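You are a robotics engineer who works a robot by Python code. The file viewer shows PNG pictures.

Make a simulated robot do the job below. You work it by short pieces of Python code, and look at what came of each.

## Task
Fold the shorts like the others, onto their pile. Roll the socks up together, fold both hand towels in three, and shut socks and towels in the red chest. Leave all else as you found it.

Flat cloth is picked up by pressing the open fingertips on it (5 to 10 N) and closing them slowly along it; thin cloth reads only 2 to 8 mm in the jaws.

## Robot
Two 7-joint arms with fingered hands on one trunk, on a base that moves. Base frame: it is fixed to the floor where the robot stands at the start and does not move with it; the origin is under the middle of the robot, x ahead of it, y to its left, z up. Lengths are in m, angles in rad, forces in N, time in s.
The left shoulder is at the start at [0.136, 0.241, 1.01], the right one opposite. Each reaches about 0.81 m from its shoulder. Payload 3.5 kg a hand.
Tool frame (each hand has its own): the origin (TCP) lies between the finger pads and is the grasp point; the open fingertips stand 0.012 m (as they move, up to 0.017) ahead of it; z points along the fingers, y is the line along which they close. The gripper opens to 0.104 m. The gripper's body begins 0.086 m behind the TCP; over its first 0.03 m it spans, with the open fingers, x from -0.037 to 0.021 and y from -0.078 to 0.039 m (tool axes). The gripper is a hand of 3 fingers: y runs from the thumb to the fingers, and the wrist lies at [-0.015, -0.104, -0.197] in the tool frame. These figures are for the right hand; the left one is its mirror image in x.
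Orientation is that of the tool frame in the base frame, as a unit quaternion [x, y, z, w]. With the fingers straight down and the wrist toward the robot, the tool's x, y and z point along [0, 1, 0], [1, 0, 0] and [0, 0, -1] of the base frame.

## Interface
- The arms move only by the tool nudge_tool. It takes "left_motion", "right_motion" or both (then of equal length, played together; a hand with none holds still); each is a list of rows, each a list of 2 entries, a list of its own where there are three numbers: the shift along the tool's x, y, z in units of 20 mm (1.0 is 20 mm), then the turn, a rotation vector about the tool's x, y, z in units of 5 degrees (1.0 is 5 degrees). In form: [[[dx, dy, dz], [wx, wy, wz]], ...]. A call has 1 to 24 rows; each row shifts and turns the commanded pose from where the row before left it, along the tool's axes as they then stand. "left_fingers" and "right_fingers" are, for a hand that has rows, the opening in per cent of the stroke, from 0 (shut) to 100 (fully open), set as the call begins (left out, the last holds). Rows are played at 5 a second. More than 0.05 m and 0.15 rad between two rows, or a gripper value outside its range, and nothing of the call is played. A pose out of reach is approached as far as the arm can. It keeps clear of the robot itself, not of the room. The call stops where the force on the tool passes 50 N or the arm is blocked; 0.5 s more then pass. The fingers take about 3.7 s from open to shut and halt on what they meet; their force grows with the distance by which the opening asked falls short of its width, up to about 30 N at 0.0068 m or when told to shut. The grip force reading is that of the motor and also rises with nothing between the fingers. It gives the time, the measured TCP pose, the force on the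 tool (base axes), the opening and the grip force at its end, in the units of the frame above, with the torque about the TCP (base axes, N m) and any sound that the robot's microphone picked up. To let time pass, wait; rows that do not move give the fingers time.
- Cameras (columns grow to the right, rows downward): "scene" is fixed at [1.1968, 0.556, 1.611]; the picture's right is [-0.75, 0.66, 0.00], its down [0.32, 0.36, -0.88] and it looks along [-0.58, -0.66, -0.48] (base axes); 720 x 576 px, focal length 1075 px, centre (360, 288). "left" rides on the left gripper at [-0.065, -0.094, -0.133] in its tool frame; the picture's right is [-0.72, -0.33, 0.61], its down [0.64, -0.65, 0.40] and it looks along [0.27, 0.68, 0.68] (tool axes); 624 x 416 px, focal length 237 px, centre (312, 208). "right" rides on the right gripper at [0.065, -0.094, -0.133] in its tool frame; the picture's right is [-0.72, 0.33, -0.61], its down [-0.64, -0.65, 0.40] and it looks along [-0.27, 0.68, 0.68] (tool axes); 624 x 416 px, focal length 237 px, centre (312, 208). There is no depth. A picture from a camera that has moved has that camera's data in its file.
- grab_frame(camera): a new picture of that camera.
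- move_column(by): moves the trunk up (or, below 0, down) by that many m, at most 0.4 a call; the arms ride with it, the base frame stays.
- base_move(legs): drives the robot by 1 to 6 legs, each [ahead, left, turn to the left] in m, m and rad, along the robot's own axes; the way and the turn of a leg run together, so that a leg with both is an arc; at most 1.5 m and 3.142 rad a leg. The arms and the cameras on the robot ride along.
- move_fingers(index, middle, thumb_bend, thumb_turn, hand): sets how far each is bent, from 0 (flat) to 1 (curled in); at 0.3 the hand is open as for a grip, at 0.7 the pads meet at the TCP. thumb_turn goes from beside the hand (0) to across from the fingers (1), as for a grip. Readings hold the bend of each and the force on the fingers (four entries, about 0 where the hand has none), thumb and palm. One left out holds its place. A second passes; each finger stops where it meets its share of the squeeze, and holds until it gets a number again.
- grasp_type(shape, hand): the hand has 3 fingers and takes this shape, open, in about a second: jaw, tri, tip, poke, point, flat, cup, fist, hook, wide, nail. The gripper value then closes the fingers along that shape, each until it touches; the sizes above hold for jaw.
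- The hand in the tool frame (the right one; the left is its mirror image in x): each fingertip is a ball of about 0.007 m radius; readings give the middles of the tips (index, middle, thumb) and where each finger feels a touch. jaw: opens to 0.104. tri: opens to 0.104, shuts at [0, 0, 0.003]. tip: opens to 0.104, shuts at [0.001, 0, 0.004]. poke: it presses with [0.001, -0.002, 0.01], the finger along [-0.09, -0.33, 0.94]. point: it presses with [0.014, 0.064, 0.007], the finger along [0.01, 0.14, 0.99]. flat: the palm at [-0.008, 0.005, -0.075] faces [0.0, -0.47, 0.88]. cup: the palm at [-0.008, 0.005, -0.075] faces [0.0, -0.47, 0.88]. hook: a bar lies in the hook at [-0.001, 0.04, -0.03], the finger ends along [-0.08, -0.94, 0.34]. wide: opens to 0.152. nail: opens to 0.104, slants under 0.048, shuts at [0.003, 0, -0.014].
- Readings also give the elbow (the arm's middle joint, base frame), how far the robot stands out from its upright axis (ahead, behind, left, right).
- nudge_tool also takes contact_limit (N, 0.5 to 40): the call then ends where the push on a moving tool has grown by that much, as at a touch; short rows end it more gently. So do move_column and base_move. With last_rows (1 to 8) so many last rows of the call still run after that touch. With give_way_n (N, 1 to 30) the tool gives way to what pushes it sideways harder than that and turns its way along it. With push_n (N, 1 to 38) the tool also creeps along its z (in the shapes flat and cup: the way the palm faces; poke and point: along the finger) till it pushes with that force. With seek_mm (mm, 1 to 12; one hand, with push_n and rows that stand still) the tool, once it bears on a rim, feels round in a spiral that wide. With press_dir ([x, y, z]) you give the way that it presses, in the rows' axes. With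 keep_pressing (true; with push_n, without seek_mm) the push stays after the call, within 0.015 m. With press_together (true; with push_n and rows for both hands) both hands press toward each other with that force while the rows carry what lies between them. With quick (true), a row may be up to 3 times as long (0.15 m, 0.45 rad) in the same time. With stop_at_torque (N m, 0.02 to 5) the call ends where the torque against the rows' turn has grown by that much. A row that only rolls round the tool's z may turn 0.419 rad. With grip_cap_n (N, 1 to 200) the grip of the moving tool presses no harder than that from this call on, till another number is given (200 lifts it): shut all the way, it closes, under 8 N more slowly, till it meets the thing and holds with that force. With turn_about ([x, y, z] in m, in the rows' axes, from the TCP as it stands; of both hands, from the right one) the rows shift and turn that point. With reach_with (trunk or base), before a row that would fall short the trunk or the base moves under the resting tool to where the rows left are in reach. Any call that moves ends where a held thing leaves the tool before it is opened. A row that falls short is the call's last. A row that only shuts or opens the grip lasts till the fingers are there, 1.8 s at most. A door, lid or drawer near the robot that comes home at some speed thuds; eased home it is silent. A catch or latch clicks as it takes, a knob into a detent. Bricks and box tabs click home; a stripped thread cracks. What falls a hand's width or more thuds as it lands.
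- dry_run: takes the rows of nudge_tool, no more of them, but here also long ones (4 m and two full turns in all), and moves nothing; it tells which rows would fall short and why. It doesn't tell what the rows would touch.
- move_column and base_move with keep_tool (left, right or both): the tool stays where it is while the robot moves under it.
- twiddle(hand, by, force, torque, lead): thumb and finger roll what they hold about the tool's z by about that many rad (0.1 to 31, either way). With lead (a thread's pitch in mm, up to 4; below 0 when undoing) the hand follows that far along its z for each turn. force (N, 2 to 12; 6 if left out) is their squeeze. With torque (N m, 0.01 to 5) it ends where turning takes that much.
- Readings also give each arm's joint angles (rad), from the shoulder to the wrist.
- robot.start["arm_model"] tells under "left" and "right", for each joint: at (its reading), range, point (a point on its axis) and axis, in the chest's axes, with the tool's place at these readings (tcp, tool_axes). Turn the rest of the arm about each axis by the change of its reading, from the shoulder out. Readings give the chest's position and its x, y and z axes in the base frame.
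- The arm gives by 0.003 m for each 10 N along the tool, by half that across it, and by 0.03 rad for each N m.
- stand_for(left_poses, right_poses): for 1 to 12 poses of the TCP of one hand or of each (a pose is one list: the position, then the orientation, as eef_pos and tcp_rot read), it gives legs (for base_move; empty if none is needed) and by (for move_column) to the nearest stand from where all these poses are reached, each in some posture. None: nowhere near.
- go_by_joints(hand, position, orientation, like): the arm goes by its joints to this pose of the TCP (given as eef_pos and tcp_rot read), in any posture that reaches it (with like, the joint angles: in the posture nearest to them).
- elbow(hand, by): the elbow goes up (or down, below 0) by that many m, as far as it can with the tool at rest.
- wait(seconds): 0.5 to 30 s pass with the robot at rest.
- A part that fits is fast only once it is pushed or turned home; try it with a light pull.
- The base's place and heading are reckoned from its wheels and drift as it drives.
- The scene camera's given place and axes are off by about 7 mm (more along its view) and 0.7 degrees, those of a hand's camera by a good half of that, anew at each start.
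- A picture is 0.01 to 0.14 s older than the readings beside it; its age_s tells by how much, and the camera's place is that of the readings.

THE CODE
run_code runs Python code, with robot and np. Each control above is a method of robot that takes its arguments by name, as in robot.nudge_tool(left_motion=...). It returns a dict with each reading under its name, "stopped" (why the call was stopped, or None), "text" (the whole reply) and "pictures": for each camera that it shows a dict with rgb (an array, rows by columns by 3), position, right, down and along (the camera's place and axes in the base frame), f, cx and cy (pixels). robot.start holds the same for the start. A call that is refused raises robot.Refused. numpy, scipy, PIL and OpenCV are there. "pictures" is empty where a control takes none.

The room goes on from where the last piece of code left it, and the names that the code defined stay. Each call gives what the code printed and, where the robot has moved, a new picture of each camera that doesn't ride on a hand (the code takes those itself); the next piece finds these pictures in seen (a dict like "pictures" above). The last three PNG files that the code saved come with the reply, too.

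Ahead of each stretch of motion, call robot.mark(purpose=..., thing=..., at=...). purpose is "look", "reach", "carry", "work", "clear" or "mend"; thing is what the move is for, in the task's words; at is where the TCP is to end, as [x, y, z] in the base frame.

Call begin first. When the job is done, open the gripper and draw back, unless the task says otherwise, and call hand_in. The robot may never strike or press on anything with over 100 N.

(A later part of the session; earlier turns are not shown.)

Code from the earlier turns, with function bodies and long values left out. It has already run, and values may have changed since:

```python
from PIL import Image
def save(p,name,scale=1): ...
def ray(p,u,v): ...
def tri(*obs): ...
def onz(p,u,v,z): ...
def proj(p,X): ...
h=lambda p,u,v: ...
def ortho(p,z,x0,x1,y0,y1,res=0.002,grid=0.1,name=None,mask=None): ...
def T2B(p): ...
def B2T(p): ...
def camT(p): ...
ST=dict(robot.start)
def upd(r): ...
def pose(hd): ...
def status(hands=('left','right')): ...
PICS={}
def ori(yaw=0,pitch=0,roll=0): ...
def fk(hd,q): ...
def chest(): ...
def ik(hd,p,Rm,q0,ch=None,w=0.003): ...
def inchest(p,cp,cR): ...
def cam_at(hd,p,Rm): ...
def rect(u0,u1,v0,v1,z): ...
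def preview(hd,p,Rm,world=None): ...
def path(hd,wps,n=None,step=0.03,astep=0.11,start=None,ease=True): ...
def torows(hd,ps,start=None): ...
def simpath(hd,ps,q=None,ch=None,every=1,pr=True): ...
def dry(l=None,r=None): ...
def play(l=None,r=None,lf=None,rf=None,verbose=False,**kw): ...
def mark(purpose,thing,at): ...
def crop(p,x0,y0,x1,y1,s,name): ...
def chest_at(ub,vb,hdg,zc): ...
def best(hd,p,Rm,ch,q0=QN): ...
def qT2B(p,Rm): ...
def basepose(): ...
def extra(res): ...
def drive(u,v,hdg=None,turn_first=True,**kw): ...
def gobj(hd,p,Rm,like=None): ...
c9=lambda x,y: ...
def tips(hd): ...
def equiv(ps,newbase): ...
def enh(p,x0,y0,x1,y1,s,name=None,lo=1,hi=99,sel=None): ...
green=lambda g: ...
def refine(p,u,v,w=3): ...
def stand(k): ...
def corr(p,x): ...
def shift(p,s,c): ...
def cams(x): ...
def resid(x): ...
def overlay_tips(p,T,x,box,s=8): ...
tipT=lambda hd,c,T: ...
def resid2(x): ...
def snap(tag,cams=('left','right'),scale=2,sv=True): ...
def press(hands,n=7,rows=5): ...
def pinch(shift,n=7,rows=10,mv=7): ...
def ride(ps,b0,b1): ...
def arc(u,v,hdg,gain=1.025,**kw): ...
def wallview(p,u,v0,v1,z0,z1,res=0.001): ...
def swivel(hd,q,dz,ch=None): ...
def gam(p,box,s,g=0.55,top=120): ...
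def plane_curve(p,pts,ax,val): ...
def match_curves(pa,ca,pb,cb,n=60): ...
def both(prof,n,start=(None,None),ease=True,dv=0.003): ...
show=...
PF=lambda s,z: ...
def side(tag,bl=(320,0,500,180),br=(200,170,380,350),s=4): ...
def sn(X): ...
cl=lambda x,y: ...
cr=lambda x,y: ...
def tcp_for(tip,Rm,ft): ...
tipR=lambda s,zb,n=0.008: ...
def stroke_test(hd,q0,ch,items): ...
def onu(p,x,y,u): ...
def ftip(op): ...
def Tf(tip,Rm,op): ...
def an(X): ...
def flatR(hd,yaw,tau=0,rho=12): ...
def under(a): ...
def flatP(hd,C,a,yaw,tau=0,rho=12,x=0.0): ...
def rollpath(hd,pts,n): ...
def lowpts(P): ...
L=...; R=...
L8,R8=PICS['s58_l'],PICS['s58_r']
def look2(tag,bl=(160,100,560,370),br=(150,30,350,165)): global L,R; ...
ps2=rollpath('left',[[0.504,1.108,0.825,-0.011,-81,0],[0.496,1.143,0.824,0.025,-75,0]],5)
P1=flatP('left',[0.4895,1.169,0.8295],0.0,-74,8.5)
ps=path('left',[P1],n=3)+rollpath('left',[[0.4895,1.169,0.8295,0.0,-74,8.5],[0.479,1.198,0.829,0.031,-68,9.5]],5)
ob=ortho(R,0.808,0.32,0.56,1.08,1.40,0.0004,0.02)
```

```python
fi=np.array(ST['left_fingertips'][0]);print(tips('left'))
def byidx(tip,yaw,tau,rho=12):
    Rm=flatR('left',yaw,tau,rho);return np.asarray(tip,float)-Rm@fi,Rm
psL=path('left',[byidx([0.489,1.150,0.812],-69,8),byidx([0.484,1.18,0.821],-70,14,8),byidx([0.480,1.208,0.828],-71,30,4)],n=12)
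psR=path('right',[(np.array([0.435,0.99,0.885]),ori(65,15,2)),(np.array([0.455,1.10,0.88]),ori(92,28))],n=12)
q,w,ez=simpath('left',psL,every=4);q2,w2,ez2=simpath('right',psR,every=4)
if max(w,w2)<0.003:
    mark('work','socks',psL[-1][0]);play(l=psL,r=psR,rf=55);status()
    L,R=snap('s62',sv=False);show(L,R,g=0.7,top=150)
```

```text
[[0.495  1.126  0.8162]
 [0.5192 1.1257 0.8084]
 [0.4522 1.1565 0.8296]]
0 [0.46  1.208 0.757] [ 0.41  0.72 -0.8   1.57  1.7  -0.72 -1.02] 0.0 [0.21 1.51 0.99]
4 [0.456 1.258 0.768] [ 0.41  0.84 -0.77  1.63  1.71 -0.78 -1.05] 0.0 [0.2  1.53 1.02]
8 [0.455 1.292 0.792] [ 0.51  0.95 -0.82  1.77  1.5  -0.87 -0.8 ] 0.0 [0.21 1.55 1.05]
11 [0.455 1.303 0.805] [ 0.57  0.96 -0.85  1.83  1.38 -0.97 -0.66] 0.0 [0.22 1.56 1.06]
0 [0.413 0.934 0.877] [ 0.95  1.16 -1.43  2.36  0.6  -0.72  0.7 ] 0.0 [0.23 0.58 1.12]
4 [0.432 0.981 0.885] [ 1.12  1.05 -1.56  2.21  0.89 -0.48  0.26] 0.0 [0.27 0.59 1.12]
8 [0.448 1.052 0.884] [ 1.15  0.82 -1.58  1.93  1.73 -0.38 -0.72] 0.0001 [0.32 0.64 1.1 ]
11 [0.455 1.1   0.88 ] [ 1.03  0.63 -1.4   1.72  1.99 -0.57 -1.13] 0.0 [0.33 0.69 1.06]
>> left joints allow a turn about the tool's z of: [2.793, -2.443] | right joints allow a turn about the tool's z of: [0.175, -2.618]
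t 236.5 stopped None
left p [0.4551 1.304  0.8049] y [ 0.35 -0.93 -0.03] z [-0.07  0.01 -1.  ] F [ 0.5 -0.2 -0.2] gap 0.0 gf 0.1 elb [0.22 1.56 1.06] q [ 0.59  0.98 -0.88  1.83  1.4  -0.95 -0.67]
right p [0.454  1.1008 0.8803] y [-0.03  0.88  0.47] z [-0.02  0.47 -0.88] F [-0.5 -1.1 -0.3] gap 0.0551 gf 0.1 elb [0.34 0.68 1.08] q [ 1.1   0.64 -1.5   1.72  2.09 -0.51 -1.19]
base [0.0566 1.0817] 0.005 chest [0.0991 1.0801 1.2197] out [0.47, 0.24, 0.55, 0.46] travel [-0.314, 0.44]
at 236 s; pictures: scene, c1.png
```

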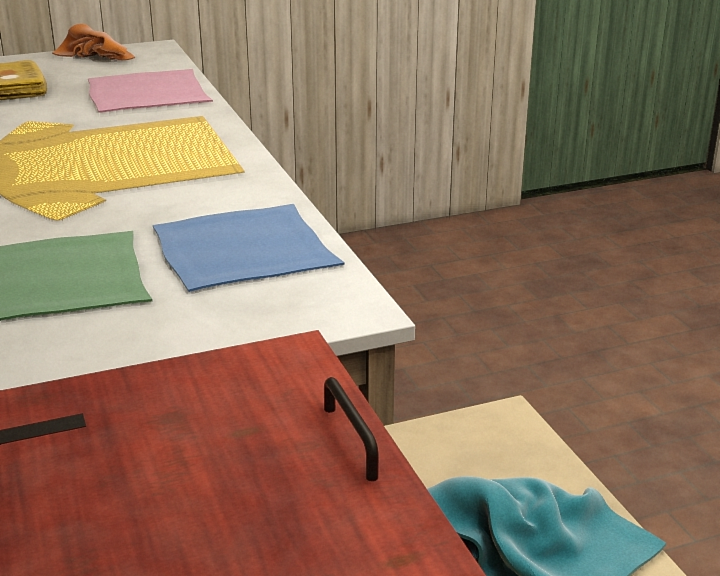

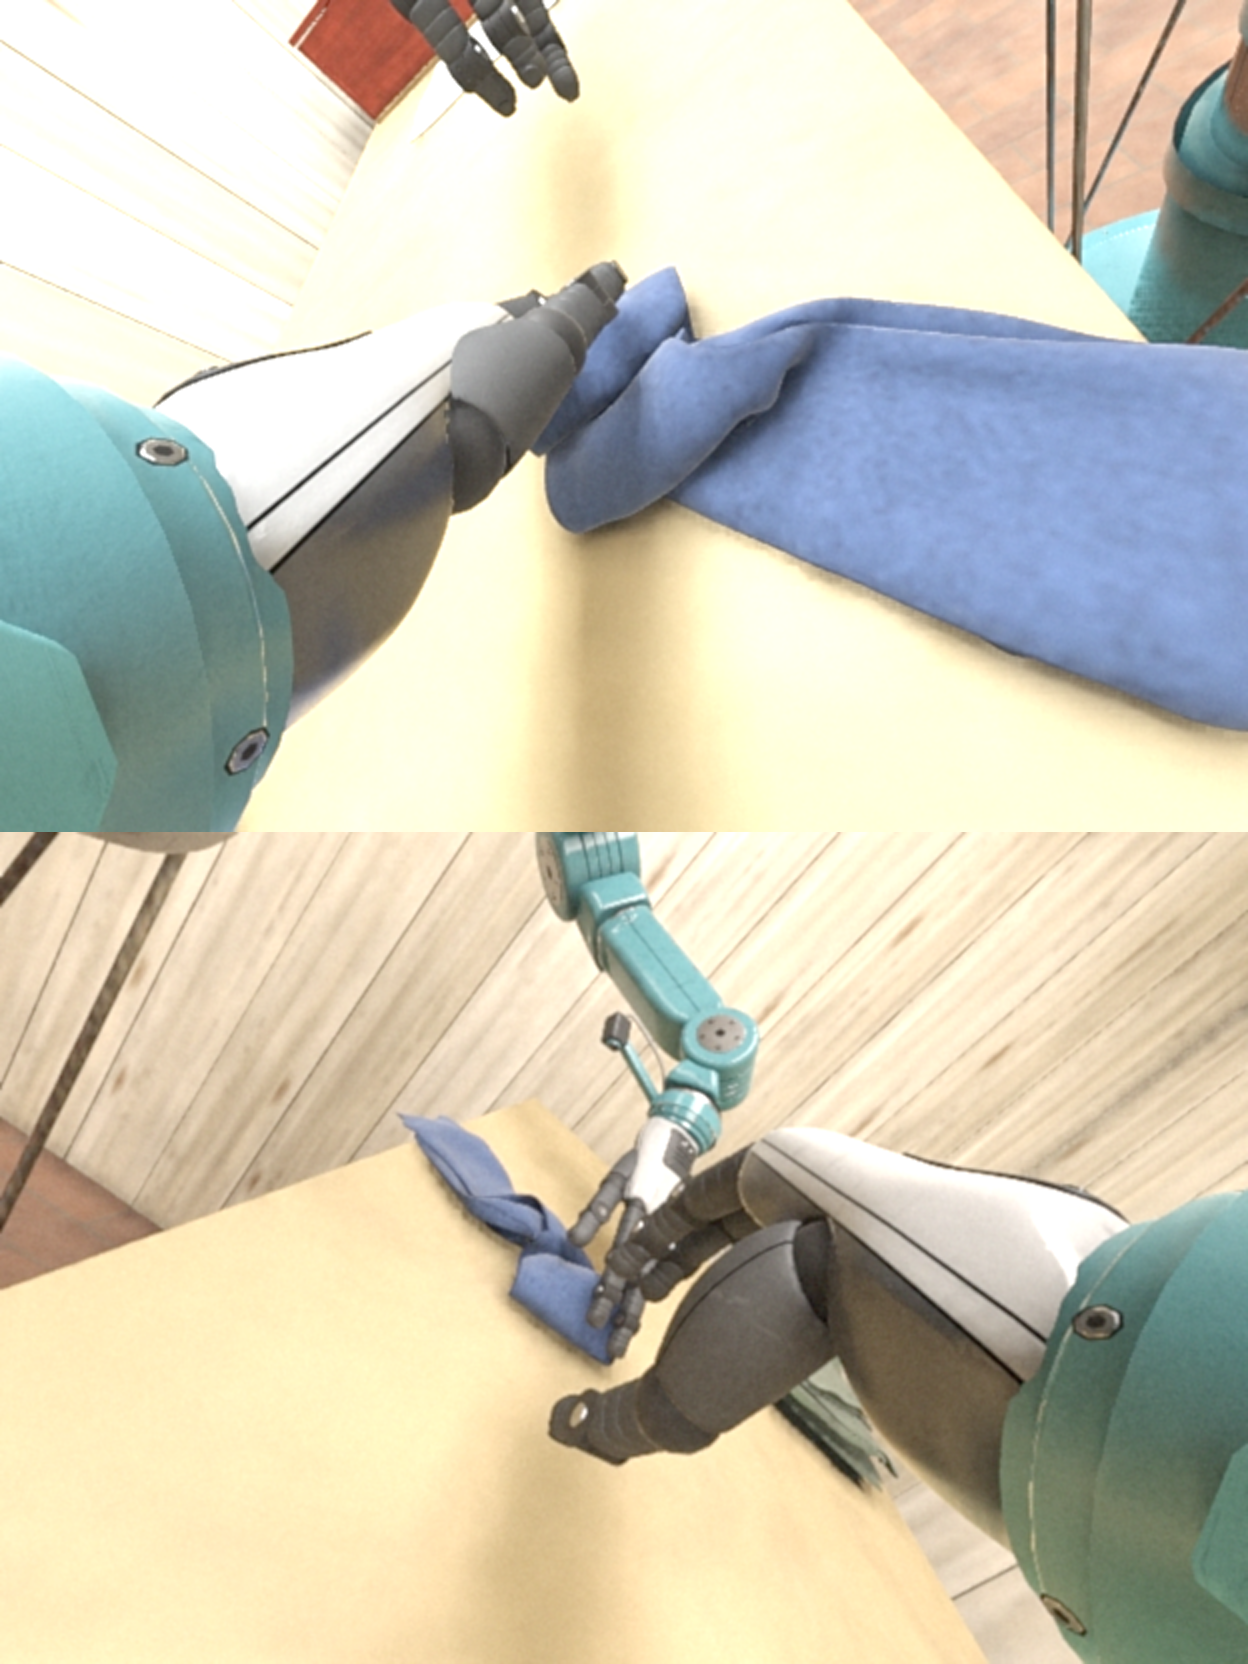

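```python
Image.fromarray(np.hstack([gam(L,(250,110,430,290),5,0.7,150),gam(R,(200,130,350,280),6,0.7,130)])).save('c1.png')
oa=ortho(L,0.808,0.30,0.56,1.14,1.40,0.0004,0.02);ob=ortho(R,0.808,0.30,0.56,1.14,1.40,0.0004,0.02)
Image.fromarray((np.clip(np.hstack([oa*0.8,ob])/150,0,1)**0.8*255).astype(np.uint8)).save('c2.png')
print(tips('left'))
print('rear near',tri(h(L,675,268),h(R,511,1293-832)))
print('rear far',onz(R,610/2,(1362-832)/2,0.806))
print('front near top',tri(h(L,687,310),h(R,522,1256-832)))
```

```text
[[0.4801 1.2087 0.8278]
 [0.5047 1.2086 0.8204]
 [0.4405 1.2361 0.8527]]
rear near (array([0.4289, 1.1972, 0.8099]), [0.0003, 0.0003])
rear far [0.5129 1.2163 0.806 ]
front near top (array([0.423 , 1.2326, 0.8166]), [0.0009, 0.0009])
at 236 s; pictures: c1.png, c2.png
```

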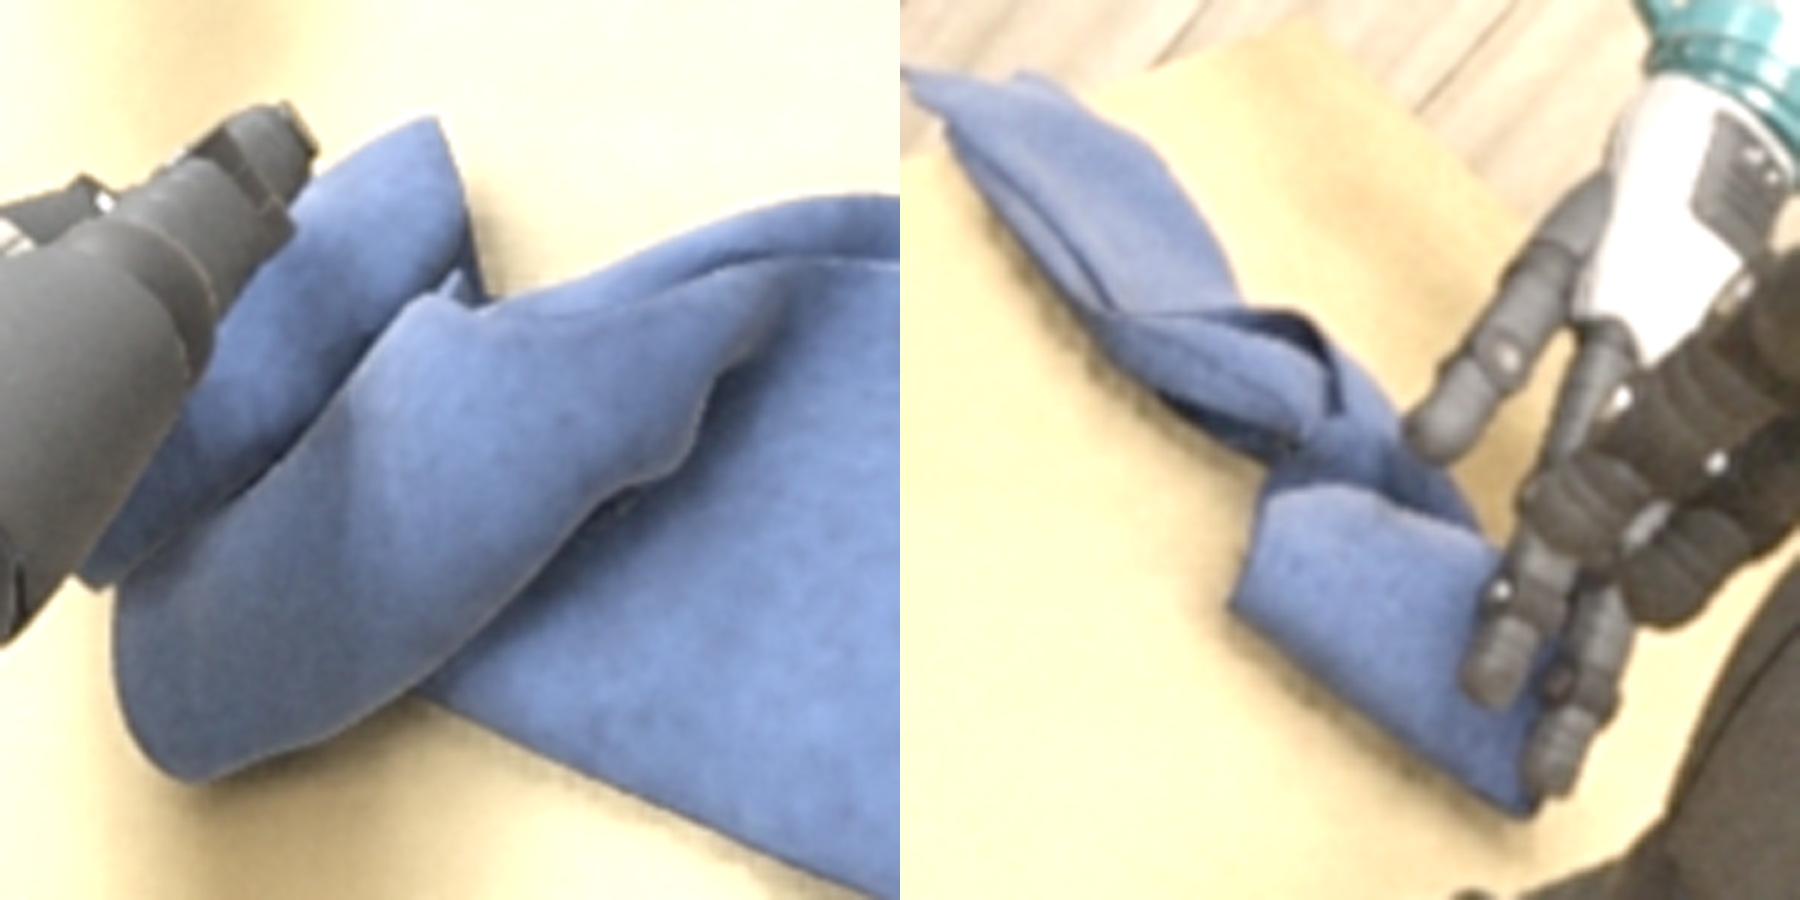

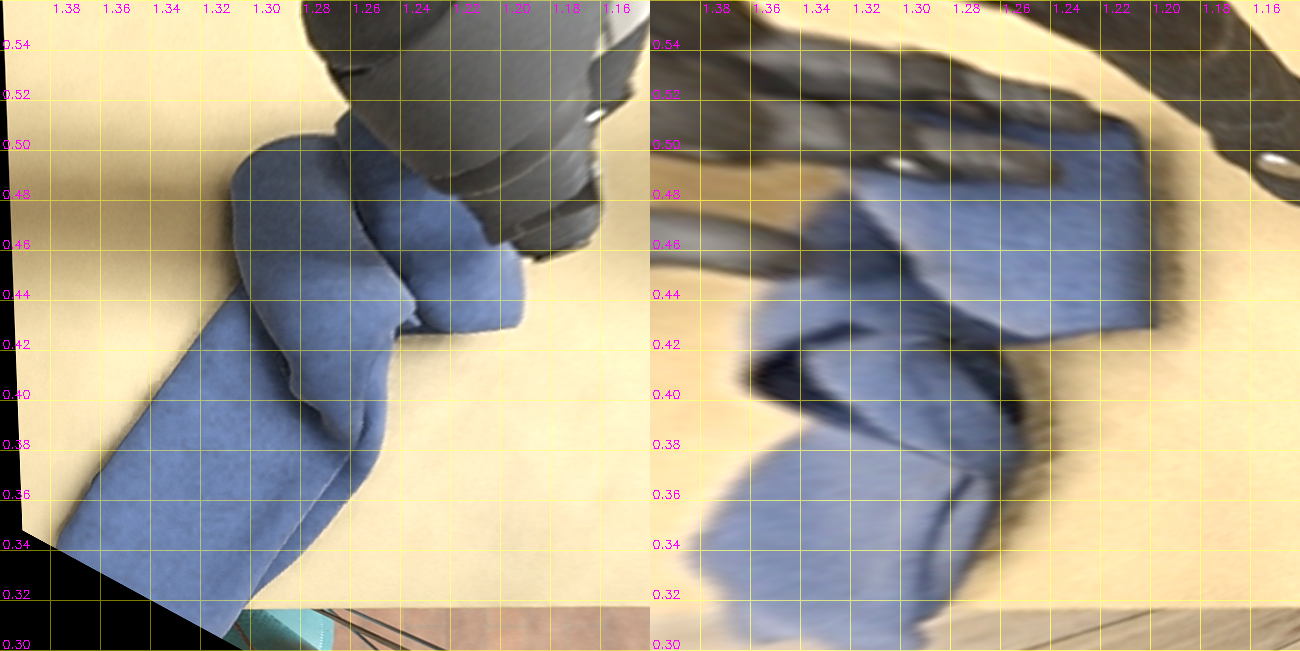

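```python
def Tt(tip,Rm,op): return np.asarray(tip,float)-Rm@ftip(op)[1]
Ra=ori(97,45)
pa=Tt([0.450,1.189,0.8105],Ra,15)
psR=path('right',[(pa+[0,-0.03,0.012],Ra),(pa,Ra)],n=8)
q2,w2,ez2=simpath('right',psR,every=4)
mark('reach','socks',pa);play(r=psR,rf=15);status(['right']);print(tips('right'))
pl,Rl=pose('left')
psL=path('left',[(pl+[0.005,0.01,0.03],Rl),(pl+[0.02,0.04,0.06],Rl)],n=7)
Rb=ori(98,30)
psR=[(Tt([0.450,1.189,0.8105],Ra,o),Ra) for o in (17,20,24)]+[(Tt([0.450+0.016*k/5,1.189+0.002*k/5,0.8105],ori(98,45-13*k/5),min(36,24+4*k)),ori(98,45-13*k/5)) for k in range(1,6)]
play(l=psL,r=psR,rf=36);status();print(tips('right'))
L,R=snap('s63',sv=False)
Image.fromarray(np.hstack([gam(L,(250,60,450,260),4,0.7,150),gam(R,(200,110,400,310),4,0.7,130)])).save('c1.png')
```

```text
0 [0.453 1.107 0.875] [ 1.05  0.62 -1.46  1.69  2.13 -0.53 -1.26] 0.0 [0.33 0.69 1.06]
4 [0.449 1.16  0.839] [ 0.79  0.38 -1.22  1.34  2.34 -0.76 -1.73] 0.0 [0.31 0.75 1.  ]
7 [0.449 1.198 0.823] [ 0.77  0.23 -1.21  1.16  2.35 -0.8  -1.82] 0.0 [0.31 0.8  0.98]
>> right joints allow a turn about the tool's z of: [1.396, -1.92]
t 238.5 stopped None
right p [0.4487 1.1973 0.8227] y [-0.09  0.71  0.7 ] z [-0.09  0.7  -0.71] F [-0.7 -1.9 -0.7] gap 0.016 gf 0.0 elb [0.31 0.8  0.98] q [ 0.77  0.24 -1.21  1.16  2.35 -0.8  -1.81]
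base [0.0566 1.0818] 0.005 chest [0.0991 1.0801 1.2196] out [0.48, 0.24, 0.55, 0.36] travel [-0.314, 0.44]
[[0.4411 1.2096 0.8305]
 [0.4581 1.2119 0.8311]
 [0.4498 1.1881 0.809 ]]
>> left joints allow a turn about the tool's z of: [2.793, -2.094] | right joints allow a turn about the tool's z of: [1.047, -1.222]
t 240.5 stopped None
left p [0.4749 1.3429 0.8652] y [ 0.35 -0.93 -0.03] z [-0.07  0.01 -1.  ] F [-0.5 -0.4  0.2] gap 0.0 gf 0.0 elb [0.22 1.58 1.09] q [ 0.68  1.07 -0.79  1.83  1.56 -1.08 -0.73]
right p [0.4628 1.2107 0.8283] y [-0.11  0.84  0.53] z [-0.07  0.53 -0.85] F [-2.5 -2.6  4.8] gap 0.0371 gf 0.0 elb [0.35 0.8  1.02] q [ 0.96  0.22 -1.4   1.22  2.18 -0.66 -1.48]
base [0.0566 1.0817] 0.005 chest [0.0986 1.0798 1.2197] out [0.49, 0.24, 0.57, 0.35] travel [-0.314, 0.44]
[[0.4538 1.2339 0.8388]
 [0.4704 1.2352 0.8388]
 [0.4675 1.1894 0.8094]]
at 240 s; pictures: scene, c1.png
```

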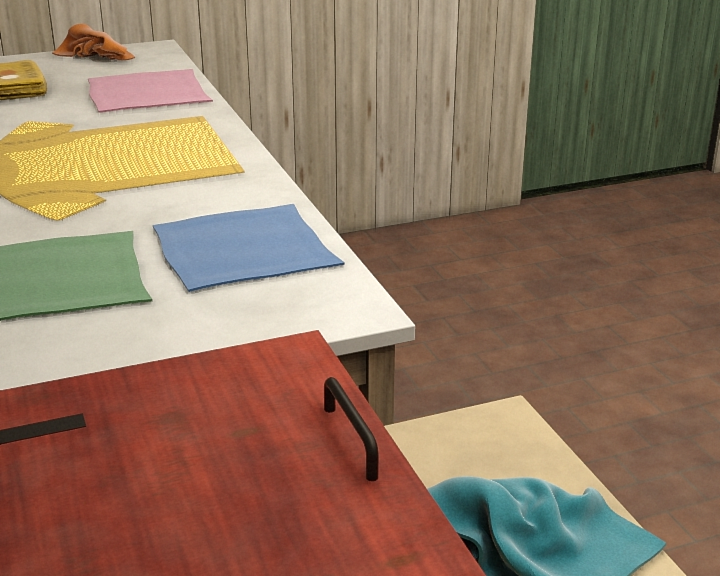

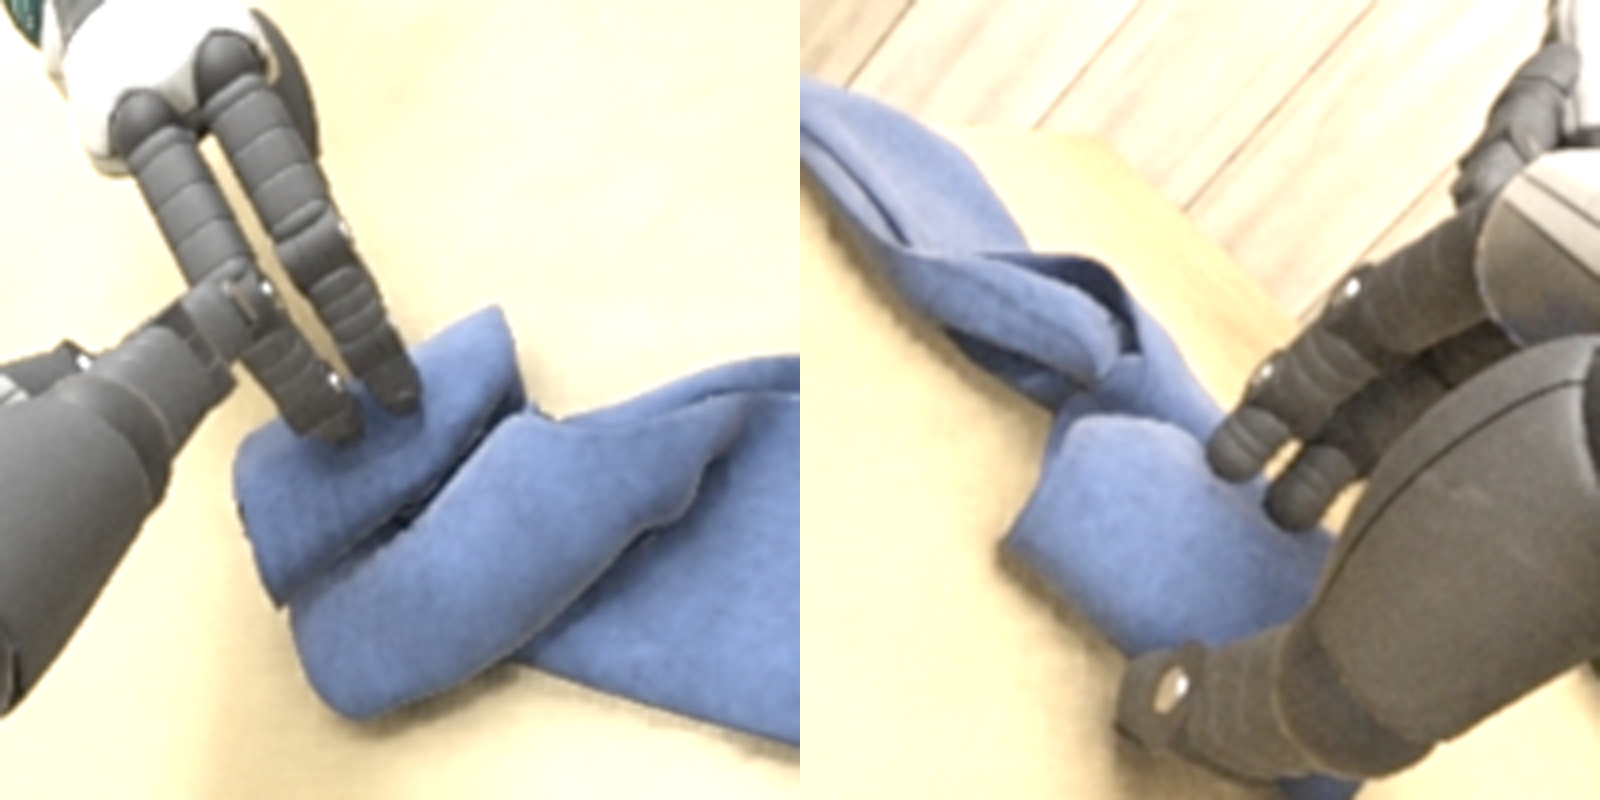

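```python
Image.fromarray(gam(L,(295,125,415,230),12,0.6,140)).save('c1.png')
oa=ortho(L,0.812,0.36,0.54,1.16,1.34,0.0002,0.02)
Image.fromarray((np.clip(oa/150,0,1)**0.65*255).astype(np.uint8)).save('c2.png');print(L['position'])
```

```text
[0.3936 1.4096 1.0091]
at 240 s; pictures: c1.png, c2.png
```

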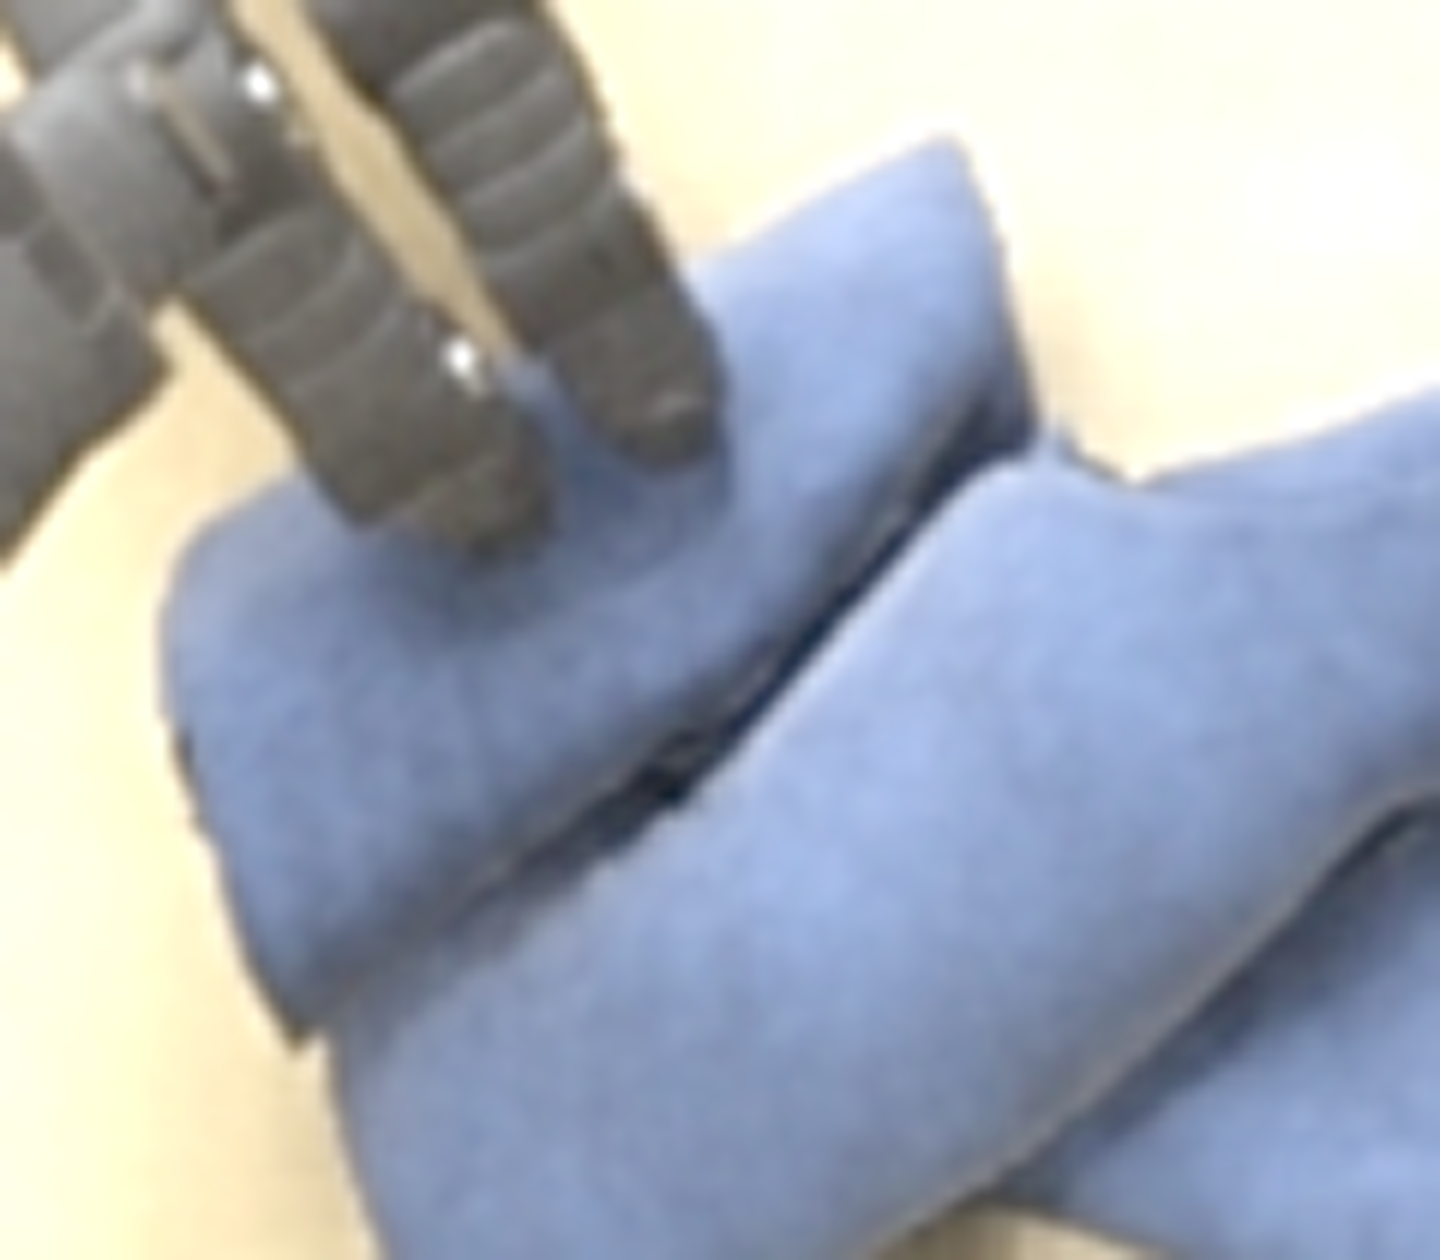

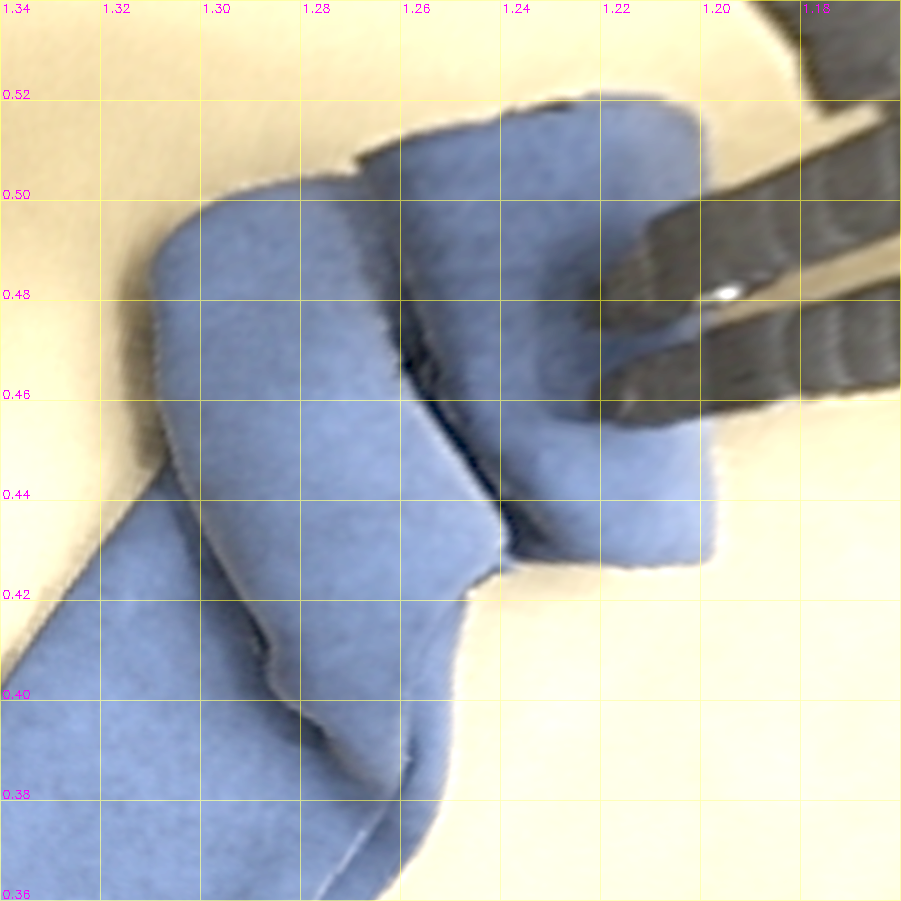

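```python
th=np.array([0.467,1.191,0.8108])
ps=[(Tt(th,ori(99,pt),o),ori(99,pt)) for pt,o in [(26,36),(20,36),(18,36)]]
mark('reach','socks',Tt(th,ori(99,25),0));play(r=ps);print(tips('right'))
ps=[(Tt(th+[0,0.001*k,0],ori(99,18+1.5*k),max(0,36-5.4*k)),ori(99,18+1.5*k)) for k in range(1,8)]
ps+=[ps[-1]]*2
play(r=ps,rf=0);status(['right']);print(tips('right'),ST['right_fingertips'])
L,R=snap('s64',sv=False)
Image.fromarray(np.hstack([gam(L,(250,60,450,260),4,0.7,150),gam(R,(200,110,400,310),4,0.7,130)])).save('c1.png')
```

```text
>> right joints allow a turn about the tool's z of: [0.175, -0.873]
[[0.4543 1.24   0.8246]
 [0.4708 1.2417 0.825 ]
 [0.4684 1.1919 0.8097]]
>> right joints allow a turn about the tool's z of: [1.047, -1.047]
t 243.9 stopped None
right p [0.4675 1.2032 0.8186] y [-0.14  0.87  0.48] z [-0.08  0.48 -0.88] F [-0.   0.1  6.9] gap 0.0 gf 30.4 elb [0.36 0.81 1.03] q [ 1.    0.21 -1.44  1.19  2.17 -0.68 -1.46]
base [0.0566 1.0817] 0.005 chest [0.0988 1.0801 1.2196] out [0.5, 0.24, 0.57, 0.34] travel [-0.314, 0.44]
[[0.4596 1.2096 0.8172]
 [0.4745 1.2133 0.8175]
 [0.468  1.1947 0.8108]] [[0.0068, 0.0059, 0.0049], [-0.0085, 0.0072, 0.0052], [0.0008, -0.0112, 0.0027]]
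at 244 s; pictures: scene, c1.png
```

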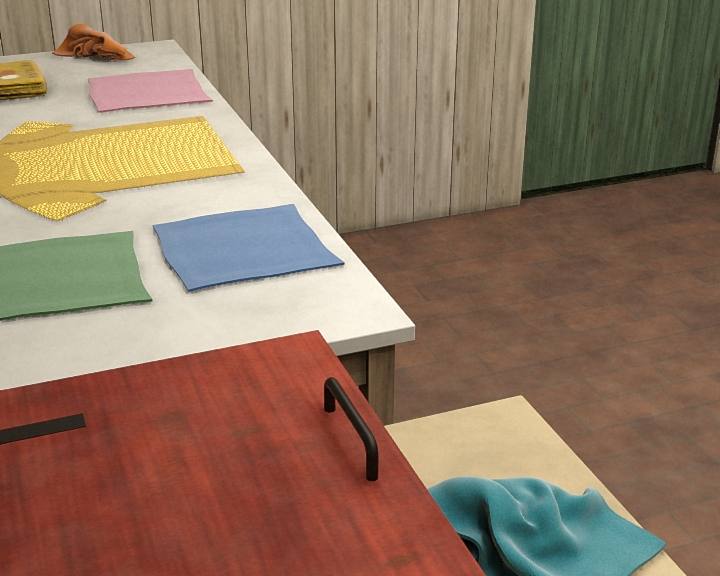

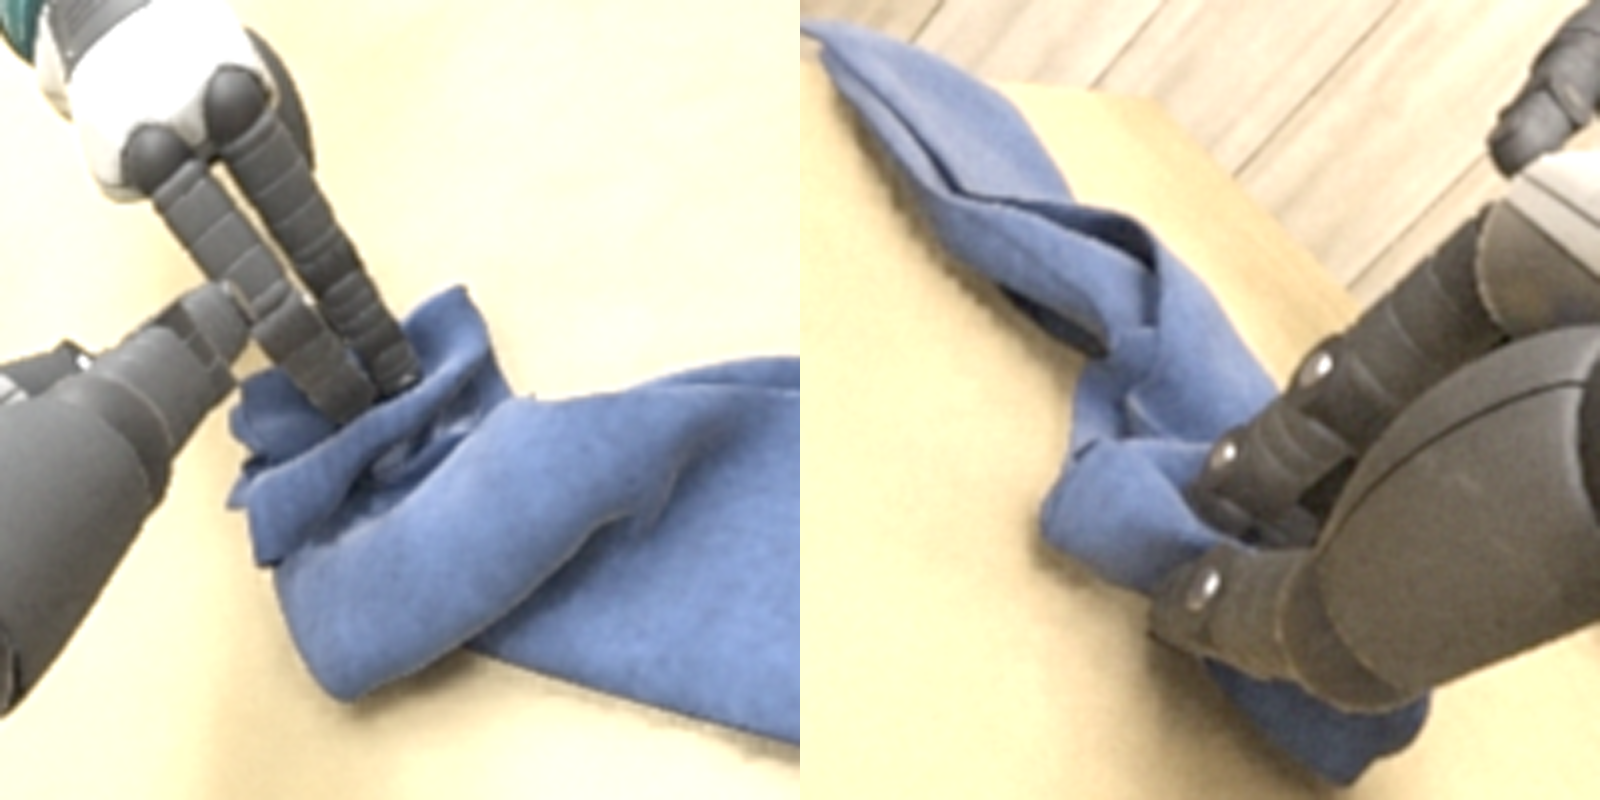

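```python
wp=[((0.472,1.19,0.86),(100,20)),((0.495,1.15,0.935),(104,5)),((0.525,1.09,0.92),(108,-12)),((0.545,1.045,0.875),(110,-30)),((0.548,1.04,0.858),(110,-42))]
wp=[(np.array(p),ori(*o)) for p,o in wp]
psR=path('right',wp,step=0.025);print(len(psR))
q,w,ez=simpath('right',psR,every=3)
Pl=byidx([0.46,1.13,0.875],-42,20,0)
psL=path('left',[(np.array([0.43,1.30,0.87]),flatR('left',-58,25,2)),Pl],n=len(psR));print(Pl[0],lowpts(Pl))
psL=[pose('left')]*5+path('left',[(np.array([0.43,1.30,0.87]),flatR('left',-58,25,2)),Pl],n=len(psR)-5)
q2,w2,ez2=simpath('left',psL,every=3)
dry(l=psL,r=psR)
```

```text
16
0 [0.468 1.201 0.826] [ 1.04  0.22 -1.47  1.23  2.14 -0.66 -1.4 ] 0.0 [0.36 0.8  1.04]
3 [0.476 1.181 0.885] [ 1.34  0.27 -1.65  1.43  2.01 -0.66 -1.  ] 0.0 [0.4  0.79 1.11]
6 [0.497 1.147 0.935] [ 1.56  0.26 -1.7   1.44  1.99 -0.85 -0.85] 0.0 [0.42 0.79 1.18]
9 [0.527 1.086 0.918] [ 1.66  0.22 -1.82  1.35  1.92 -1.03 -0.87] 0.0 [0.42 0.8  1.2 ]
12 [0.545 1.044 0.873] [ 1.67  0.1  -1.98  1.26  1.77 -1.1  -0.81] 0.0 [0.42 0.84 1.2 ]
15 [0.548 1.04  0.858] [ 1.66 -0.04 -2.08  1.17  1.7  -1.16 -0.72] 0.0 [0.42 0.88 1.2 ]
[0.3993 1.2009 0.836 ] {'idx': array([0.458, 1.133, 0.868]), 'mid': array([0.482, 1.142, 0.867]), 'th': array([0.404, 1.136, 0.891]), 'cam': array([0.273, 1.227, 0.954]), 'wr': array([0.312, 1.3  , 1.016])}
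0 [0.475 1.343 0.865] [ 0.68  1.07 -0.79  1.83  1.56 -1.08 -0.73] 0.0 [0.22 1.58 1.09]
3 [0.475 1.343 0.865] [ 0.68  1.07 -0.79  1.83  1.56 -1.08 -0.73] 0.0 [0.22 1.58 1.09]
6 [0.455 1.329 0.869] [ 0.6   1.14 -0.78  1.97  1.49 -0.95 -0.57] 0.0 [0.2  1.59 1.1 ]
9 [0.424 1.289 0.869] [ 0.44  1.18 -0.76  2.22  1.14 -0.78 -0.13] 0.0 [0.18 1.59 1.1 ]
12 [0.405 1.242 0.856] [ 0.28  1.03 -0.73  2.34  0.68 -0.86  0.22] 0.0 [0.17 1.57 1.05]
15 [0.399 1.201 0.836] [ 0.19  0.83 -0.76  2.34  0.37 -0.96  0.35] 0.0 [0.15 1.53 1.  ]
every row is in reach
left fingertips at the last pose, as now bent (base frame): [[0.813, 0.911, 0.874], [0.837, 0.913, 0.87], [0.767, 0.934, 0.89]]
right fingertips at the last pose, as now bent (base frame): [[0.858, 0.797, 0.848], [0.875, 0.798, 0.847], [0.863, 0.786, 0.861]]
at 244 s; pictures: scene
```

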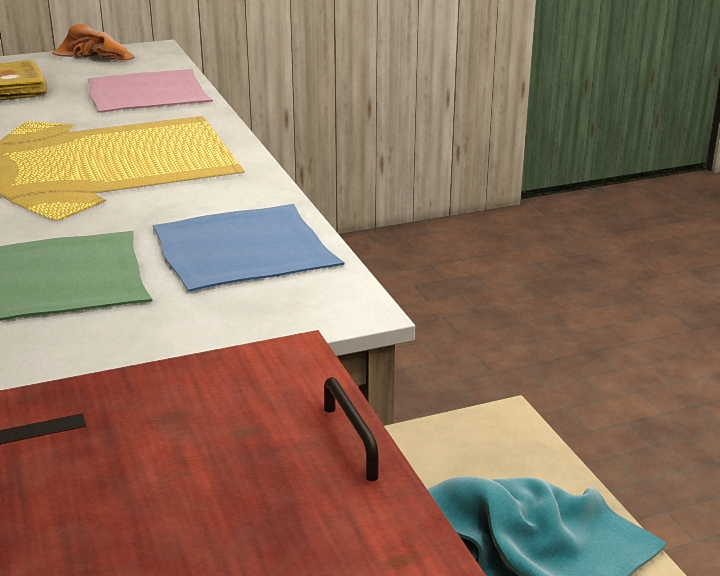

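```python
Pl=byidx([0.44,1.10,0.875],-38,24,0)
psL=[pose('left')]*4+path('left',[(np.array([0.425,1.28,0.875]),flatR('left',-56,26,2)),Pl],n=len(psR)-4)
q2,w2,ez2=simpath('left',psL,every=20)
if w2<0.003:
    mark('mend','socks',psR[-1][0]);play(l=psL,r=psR);status()
    L,R=snap('s65',sv=False);show(L,R,g=0.7,top=150)
```

```text
0 [0.475 1.343 0.865] [ 0.68  1.07 -0.79  1.83  1.56 -1.08 -0.73] 0.0 [0.22 1.58 1.09]
15 [0.373 1.168 0.843] [ 0.23  0.69 -0.89  2.41  0.2  -1.23  0.49] 0.0 [0.16 1.5  0.97]
>> left joints allow a turn about the tool's z of: [4.712, -0.698] | right joints allow a turn about the tool's z of: [1.92, -0.524]
t 247.8 stopped None
left p [0.3723 1.1677 0.8423] y [ 0.79 -0.61  0.07] z [ 0.05 -0.04 -1.  ] F [ 0.1 -0.3  0.8] gap 0.0 gf 0.0 elb [0.17 1.5  0.98] q [ 0.28  0.72 -0.94  2.41  0.21 -1.22  0.54]
right p [0.5466 1.0396 0.8556] y [-0.25  0.69 -0.67] z [ 0.23 -0.64 -0.74] F [ 0.4  0.4 -0.4] gap 0.0 gf 30.3 elb [0.42 0.88 1.19] q [ 1.66 -0.04 -2.07  1.17  1.68 -1.17 -0.71]
base [0.0566 1.0818] 0.005 chest [0.0993 1.0802 1.2191] out [0.53, 0.24, 0.5, 0.3] travel [-0.314, 0.44]
at 248 s; pictures: scene, c1.png
```

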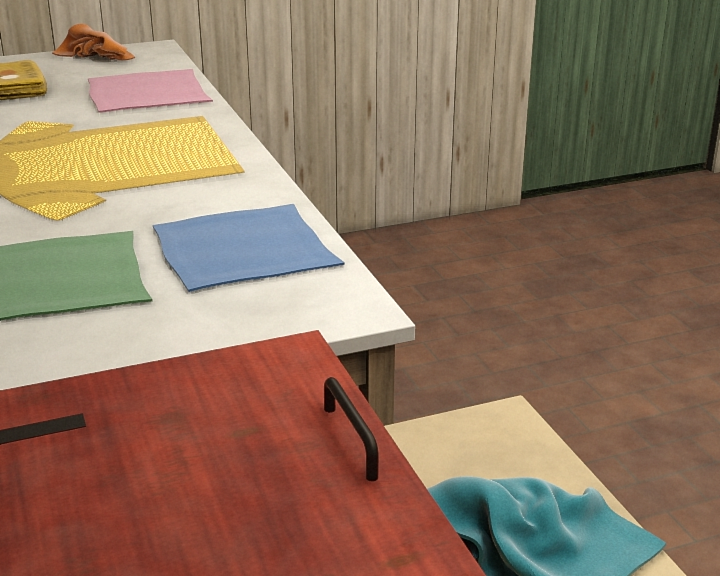

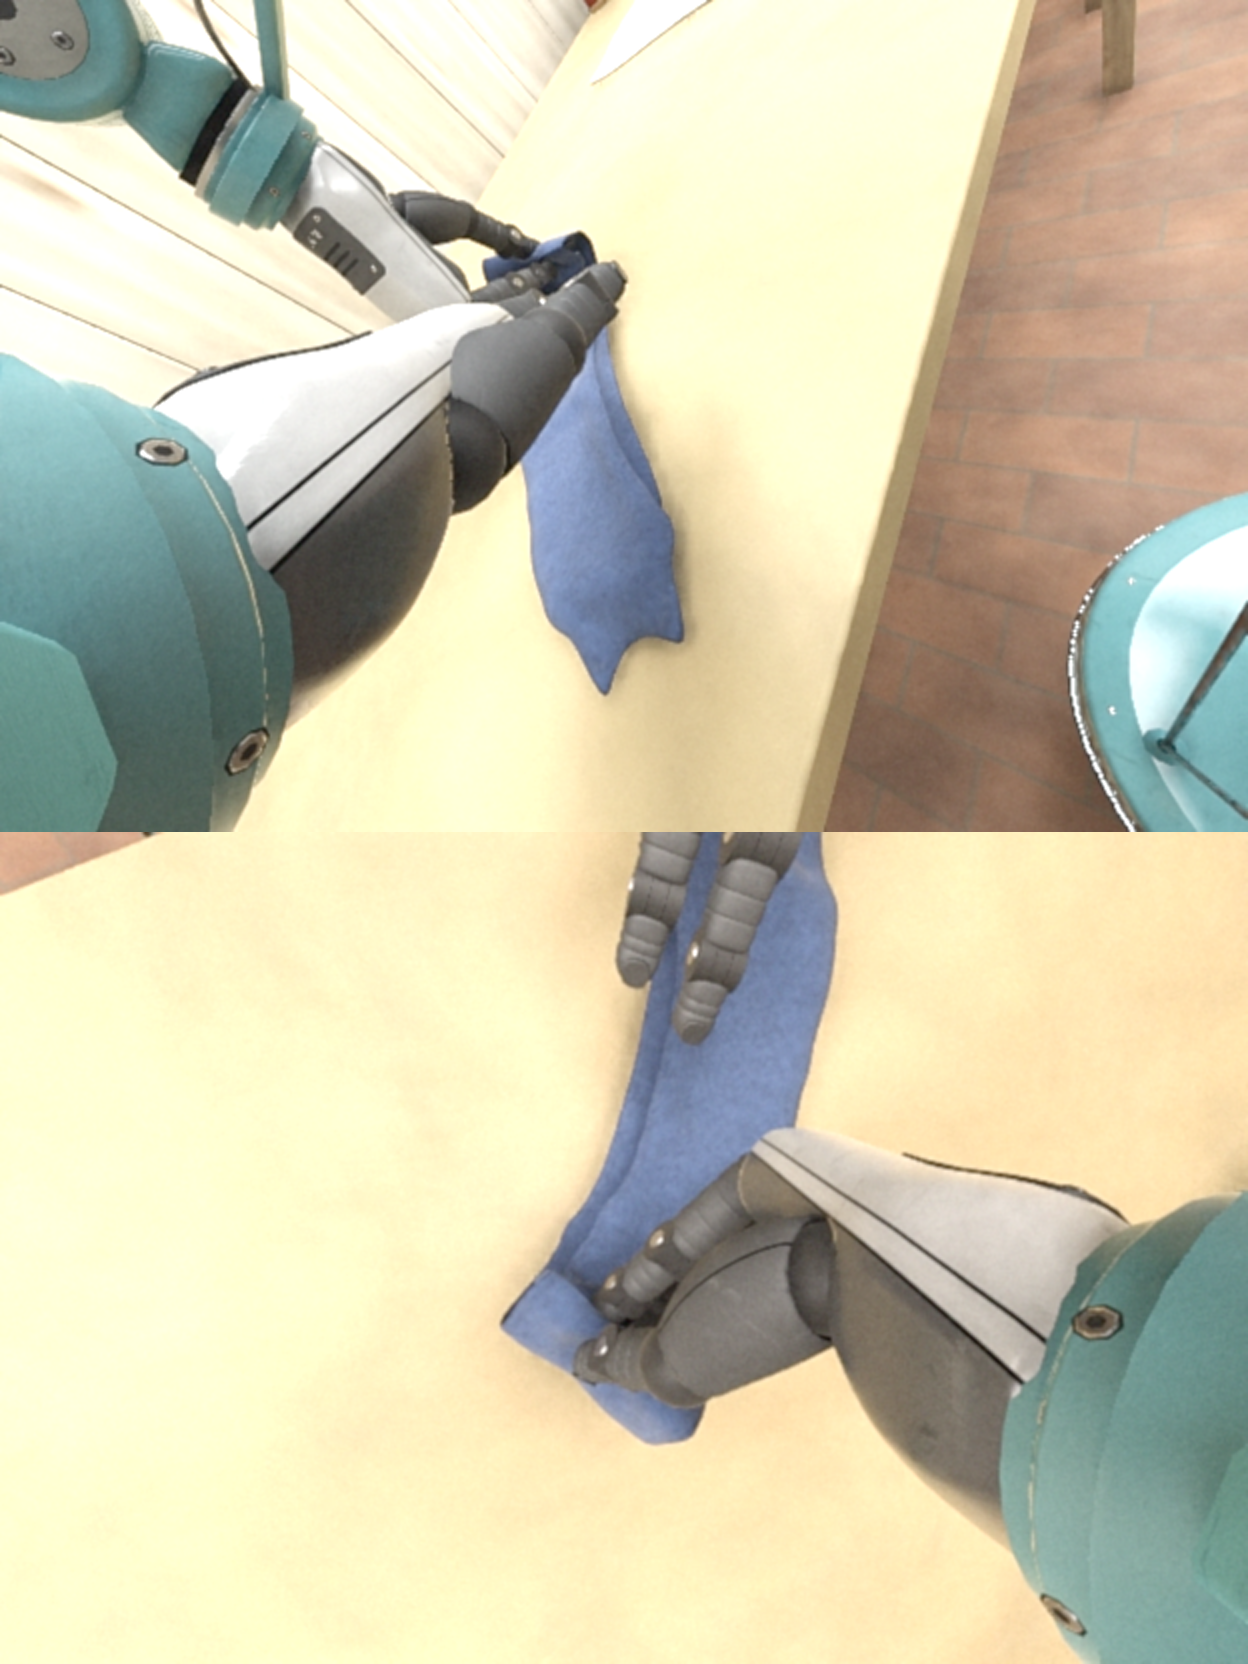

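```python
Image.fromarray(gam(L,(230,100,320,170),14,0.55,120)).save('c1.png')
oa=ortho(L,0.805,0.34,0.62,0.98,1.32,0.0005,0.02);ob=ortho(R,0.805,0.34,0.62,0.98,1.32,0.0005,0.02)
Image.fromarray((np.clip(np.hstack([oa,ob])/160,0,1)**0.8*255).astype(np.uint8)).save('c2.png')
print(tips('right'),tri(h(L,582,233),h(R,501,1325-832)),tri(h(L,560,245),h(R,550,1270-832)))
```

```text
[[0.5399 1.0374 0.8496]
 [0.5587 1.0456 0.8505]
 [0.5503 1.0273 0.8614]] (array([0.5259, 1.0041, 0.8446]), [0.0006, 0.0006]) (array([0.5135, 1.0306, 0.8601]), [0.0004, 0.0004])
at 248 s; pictures: c1.png, c2.png
```

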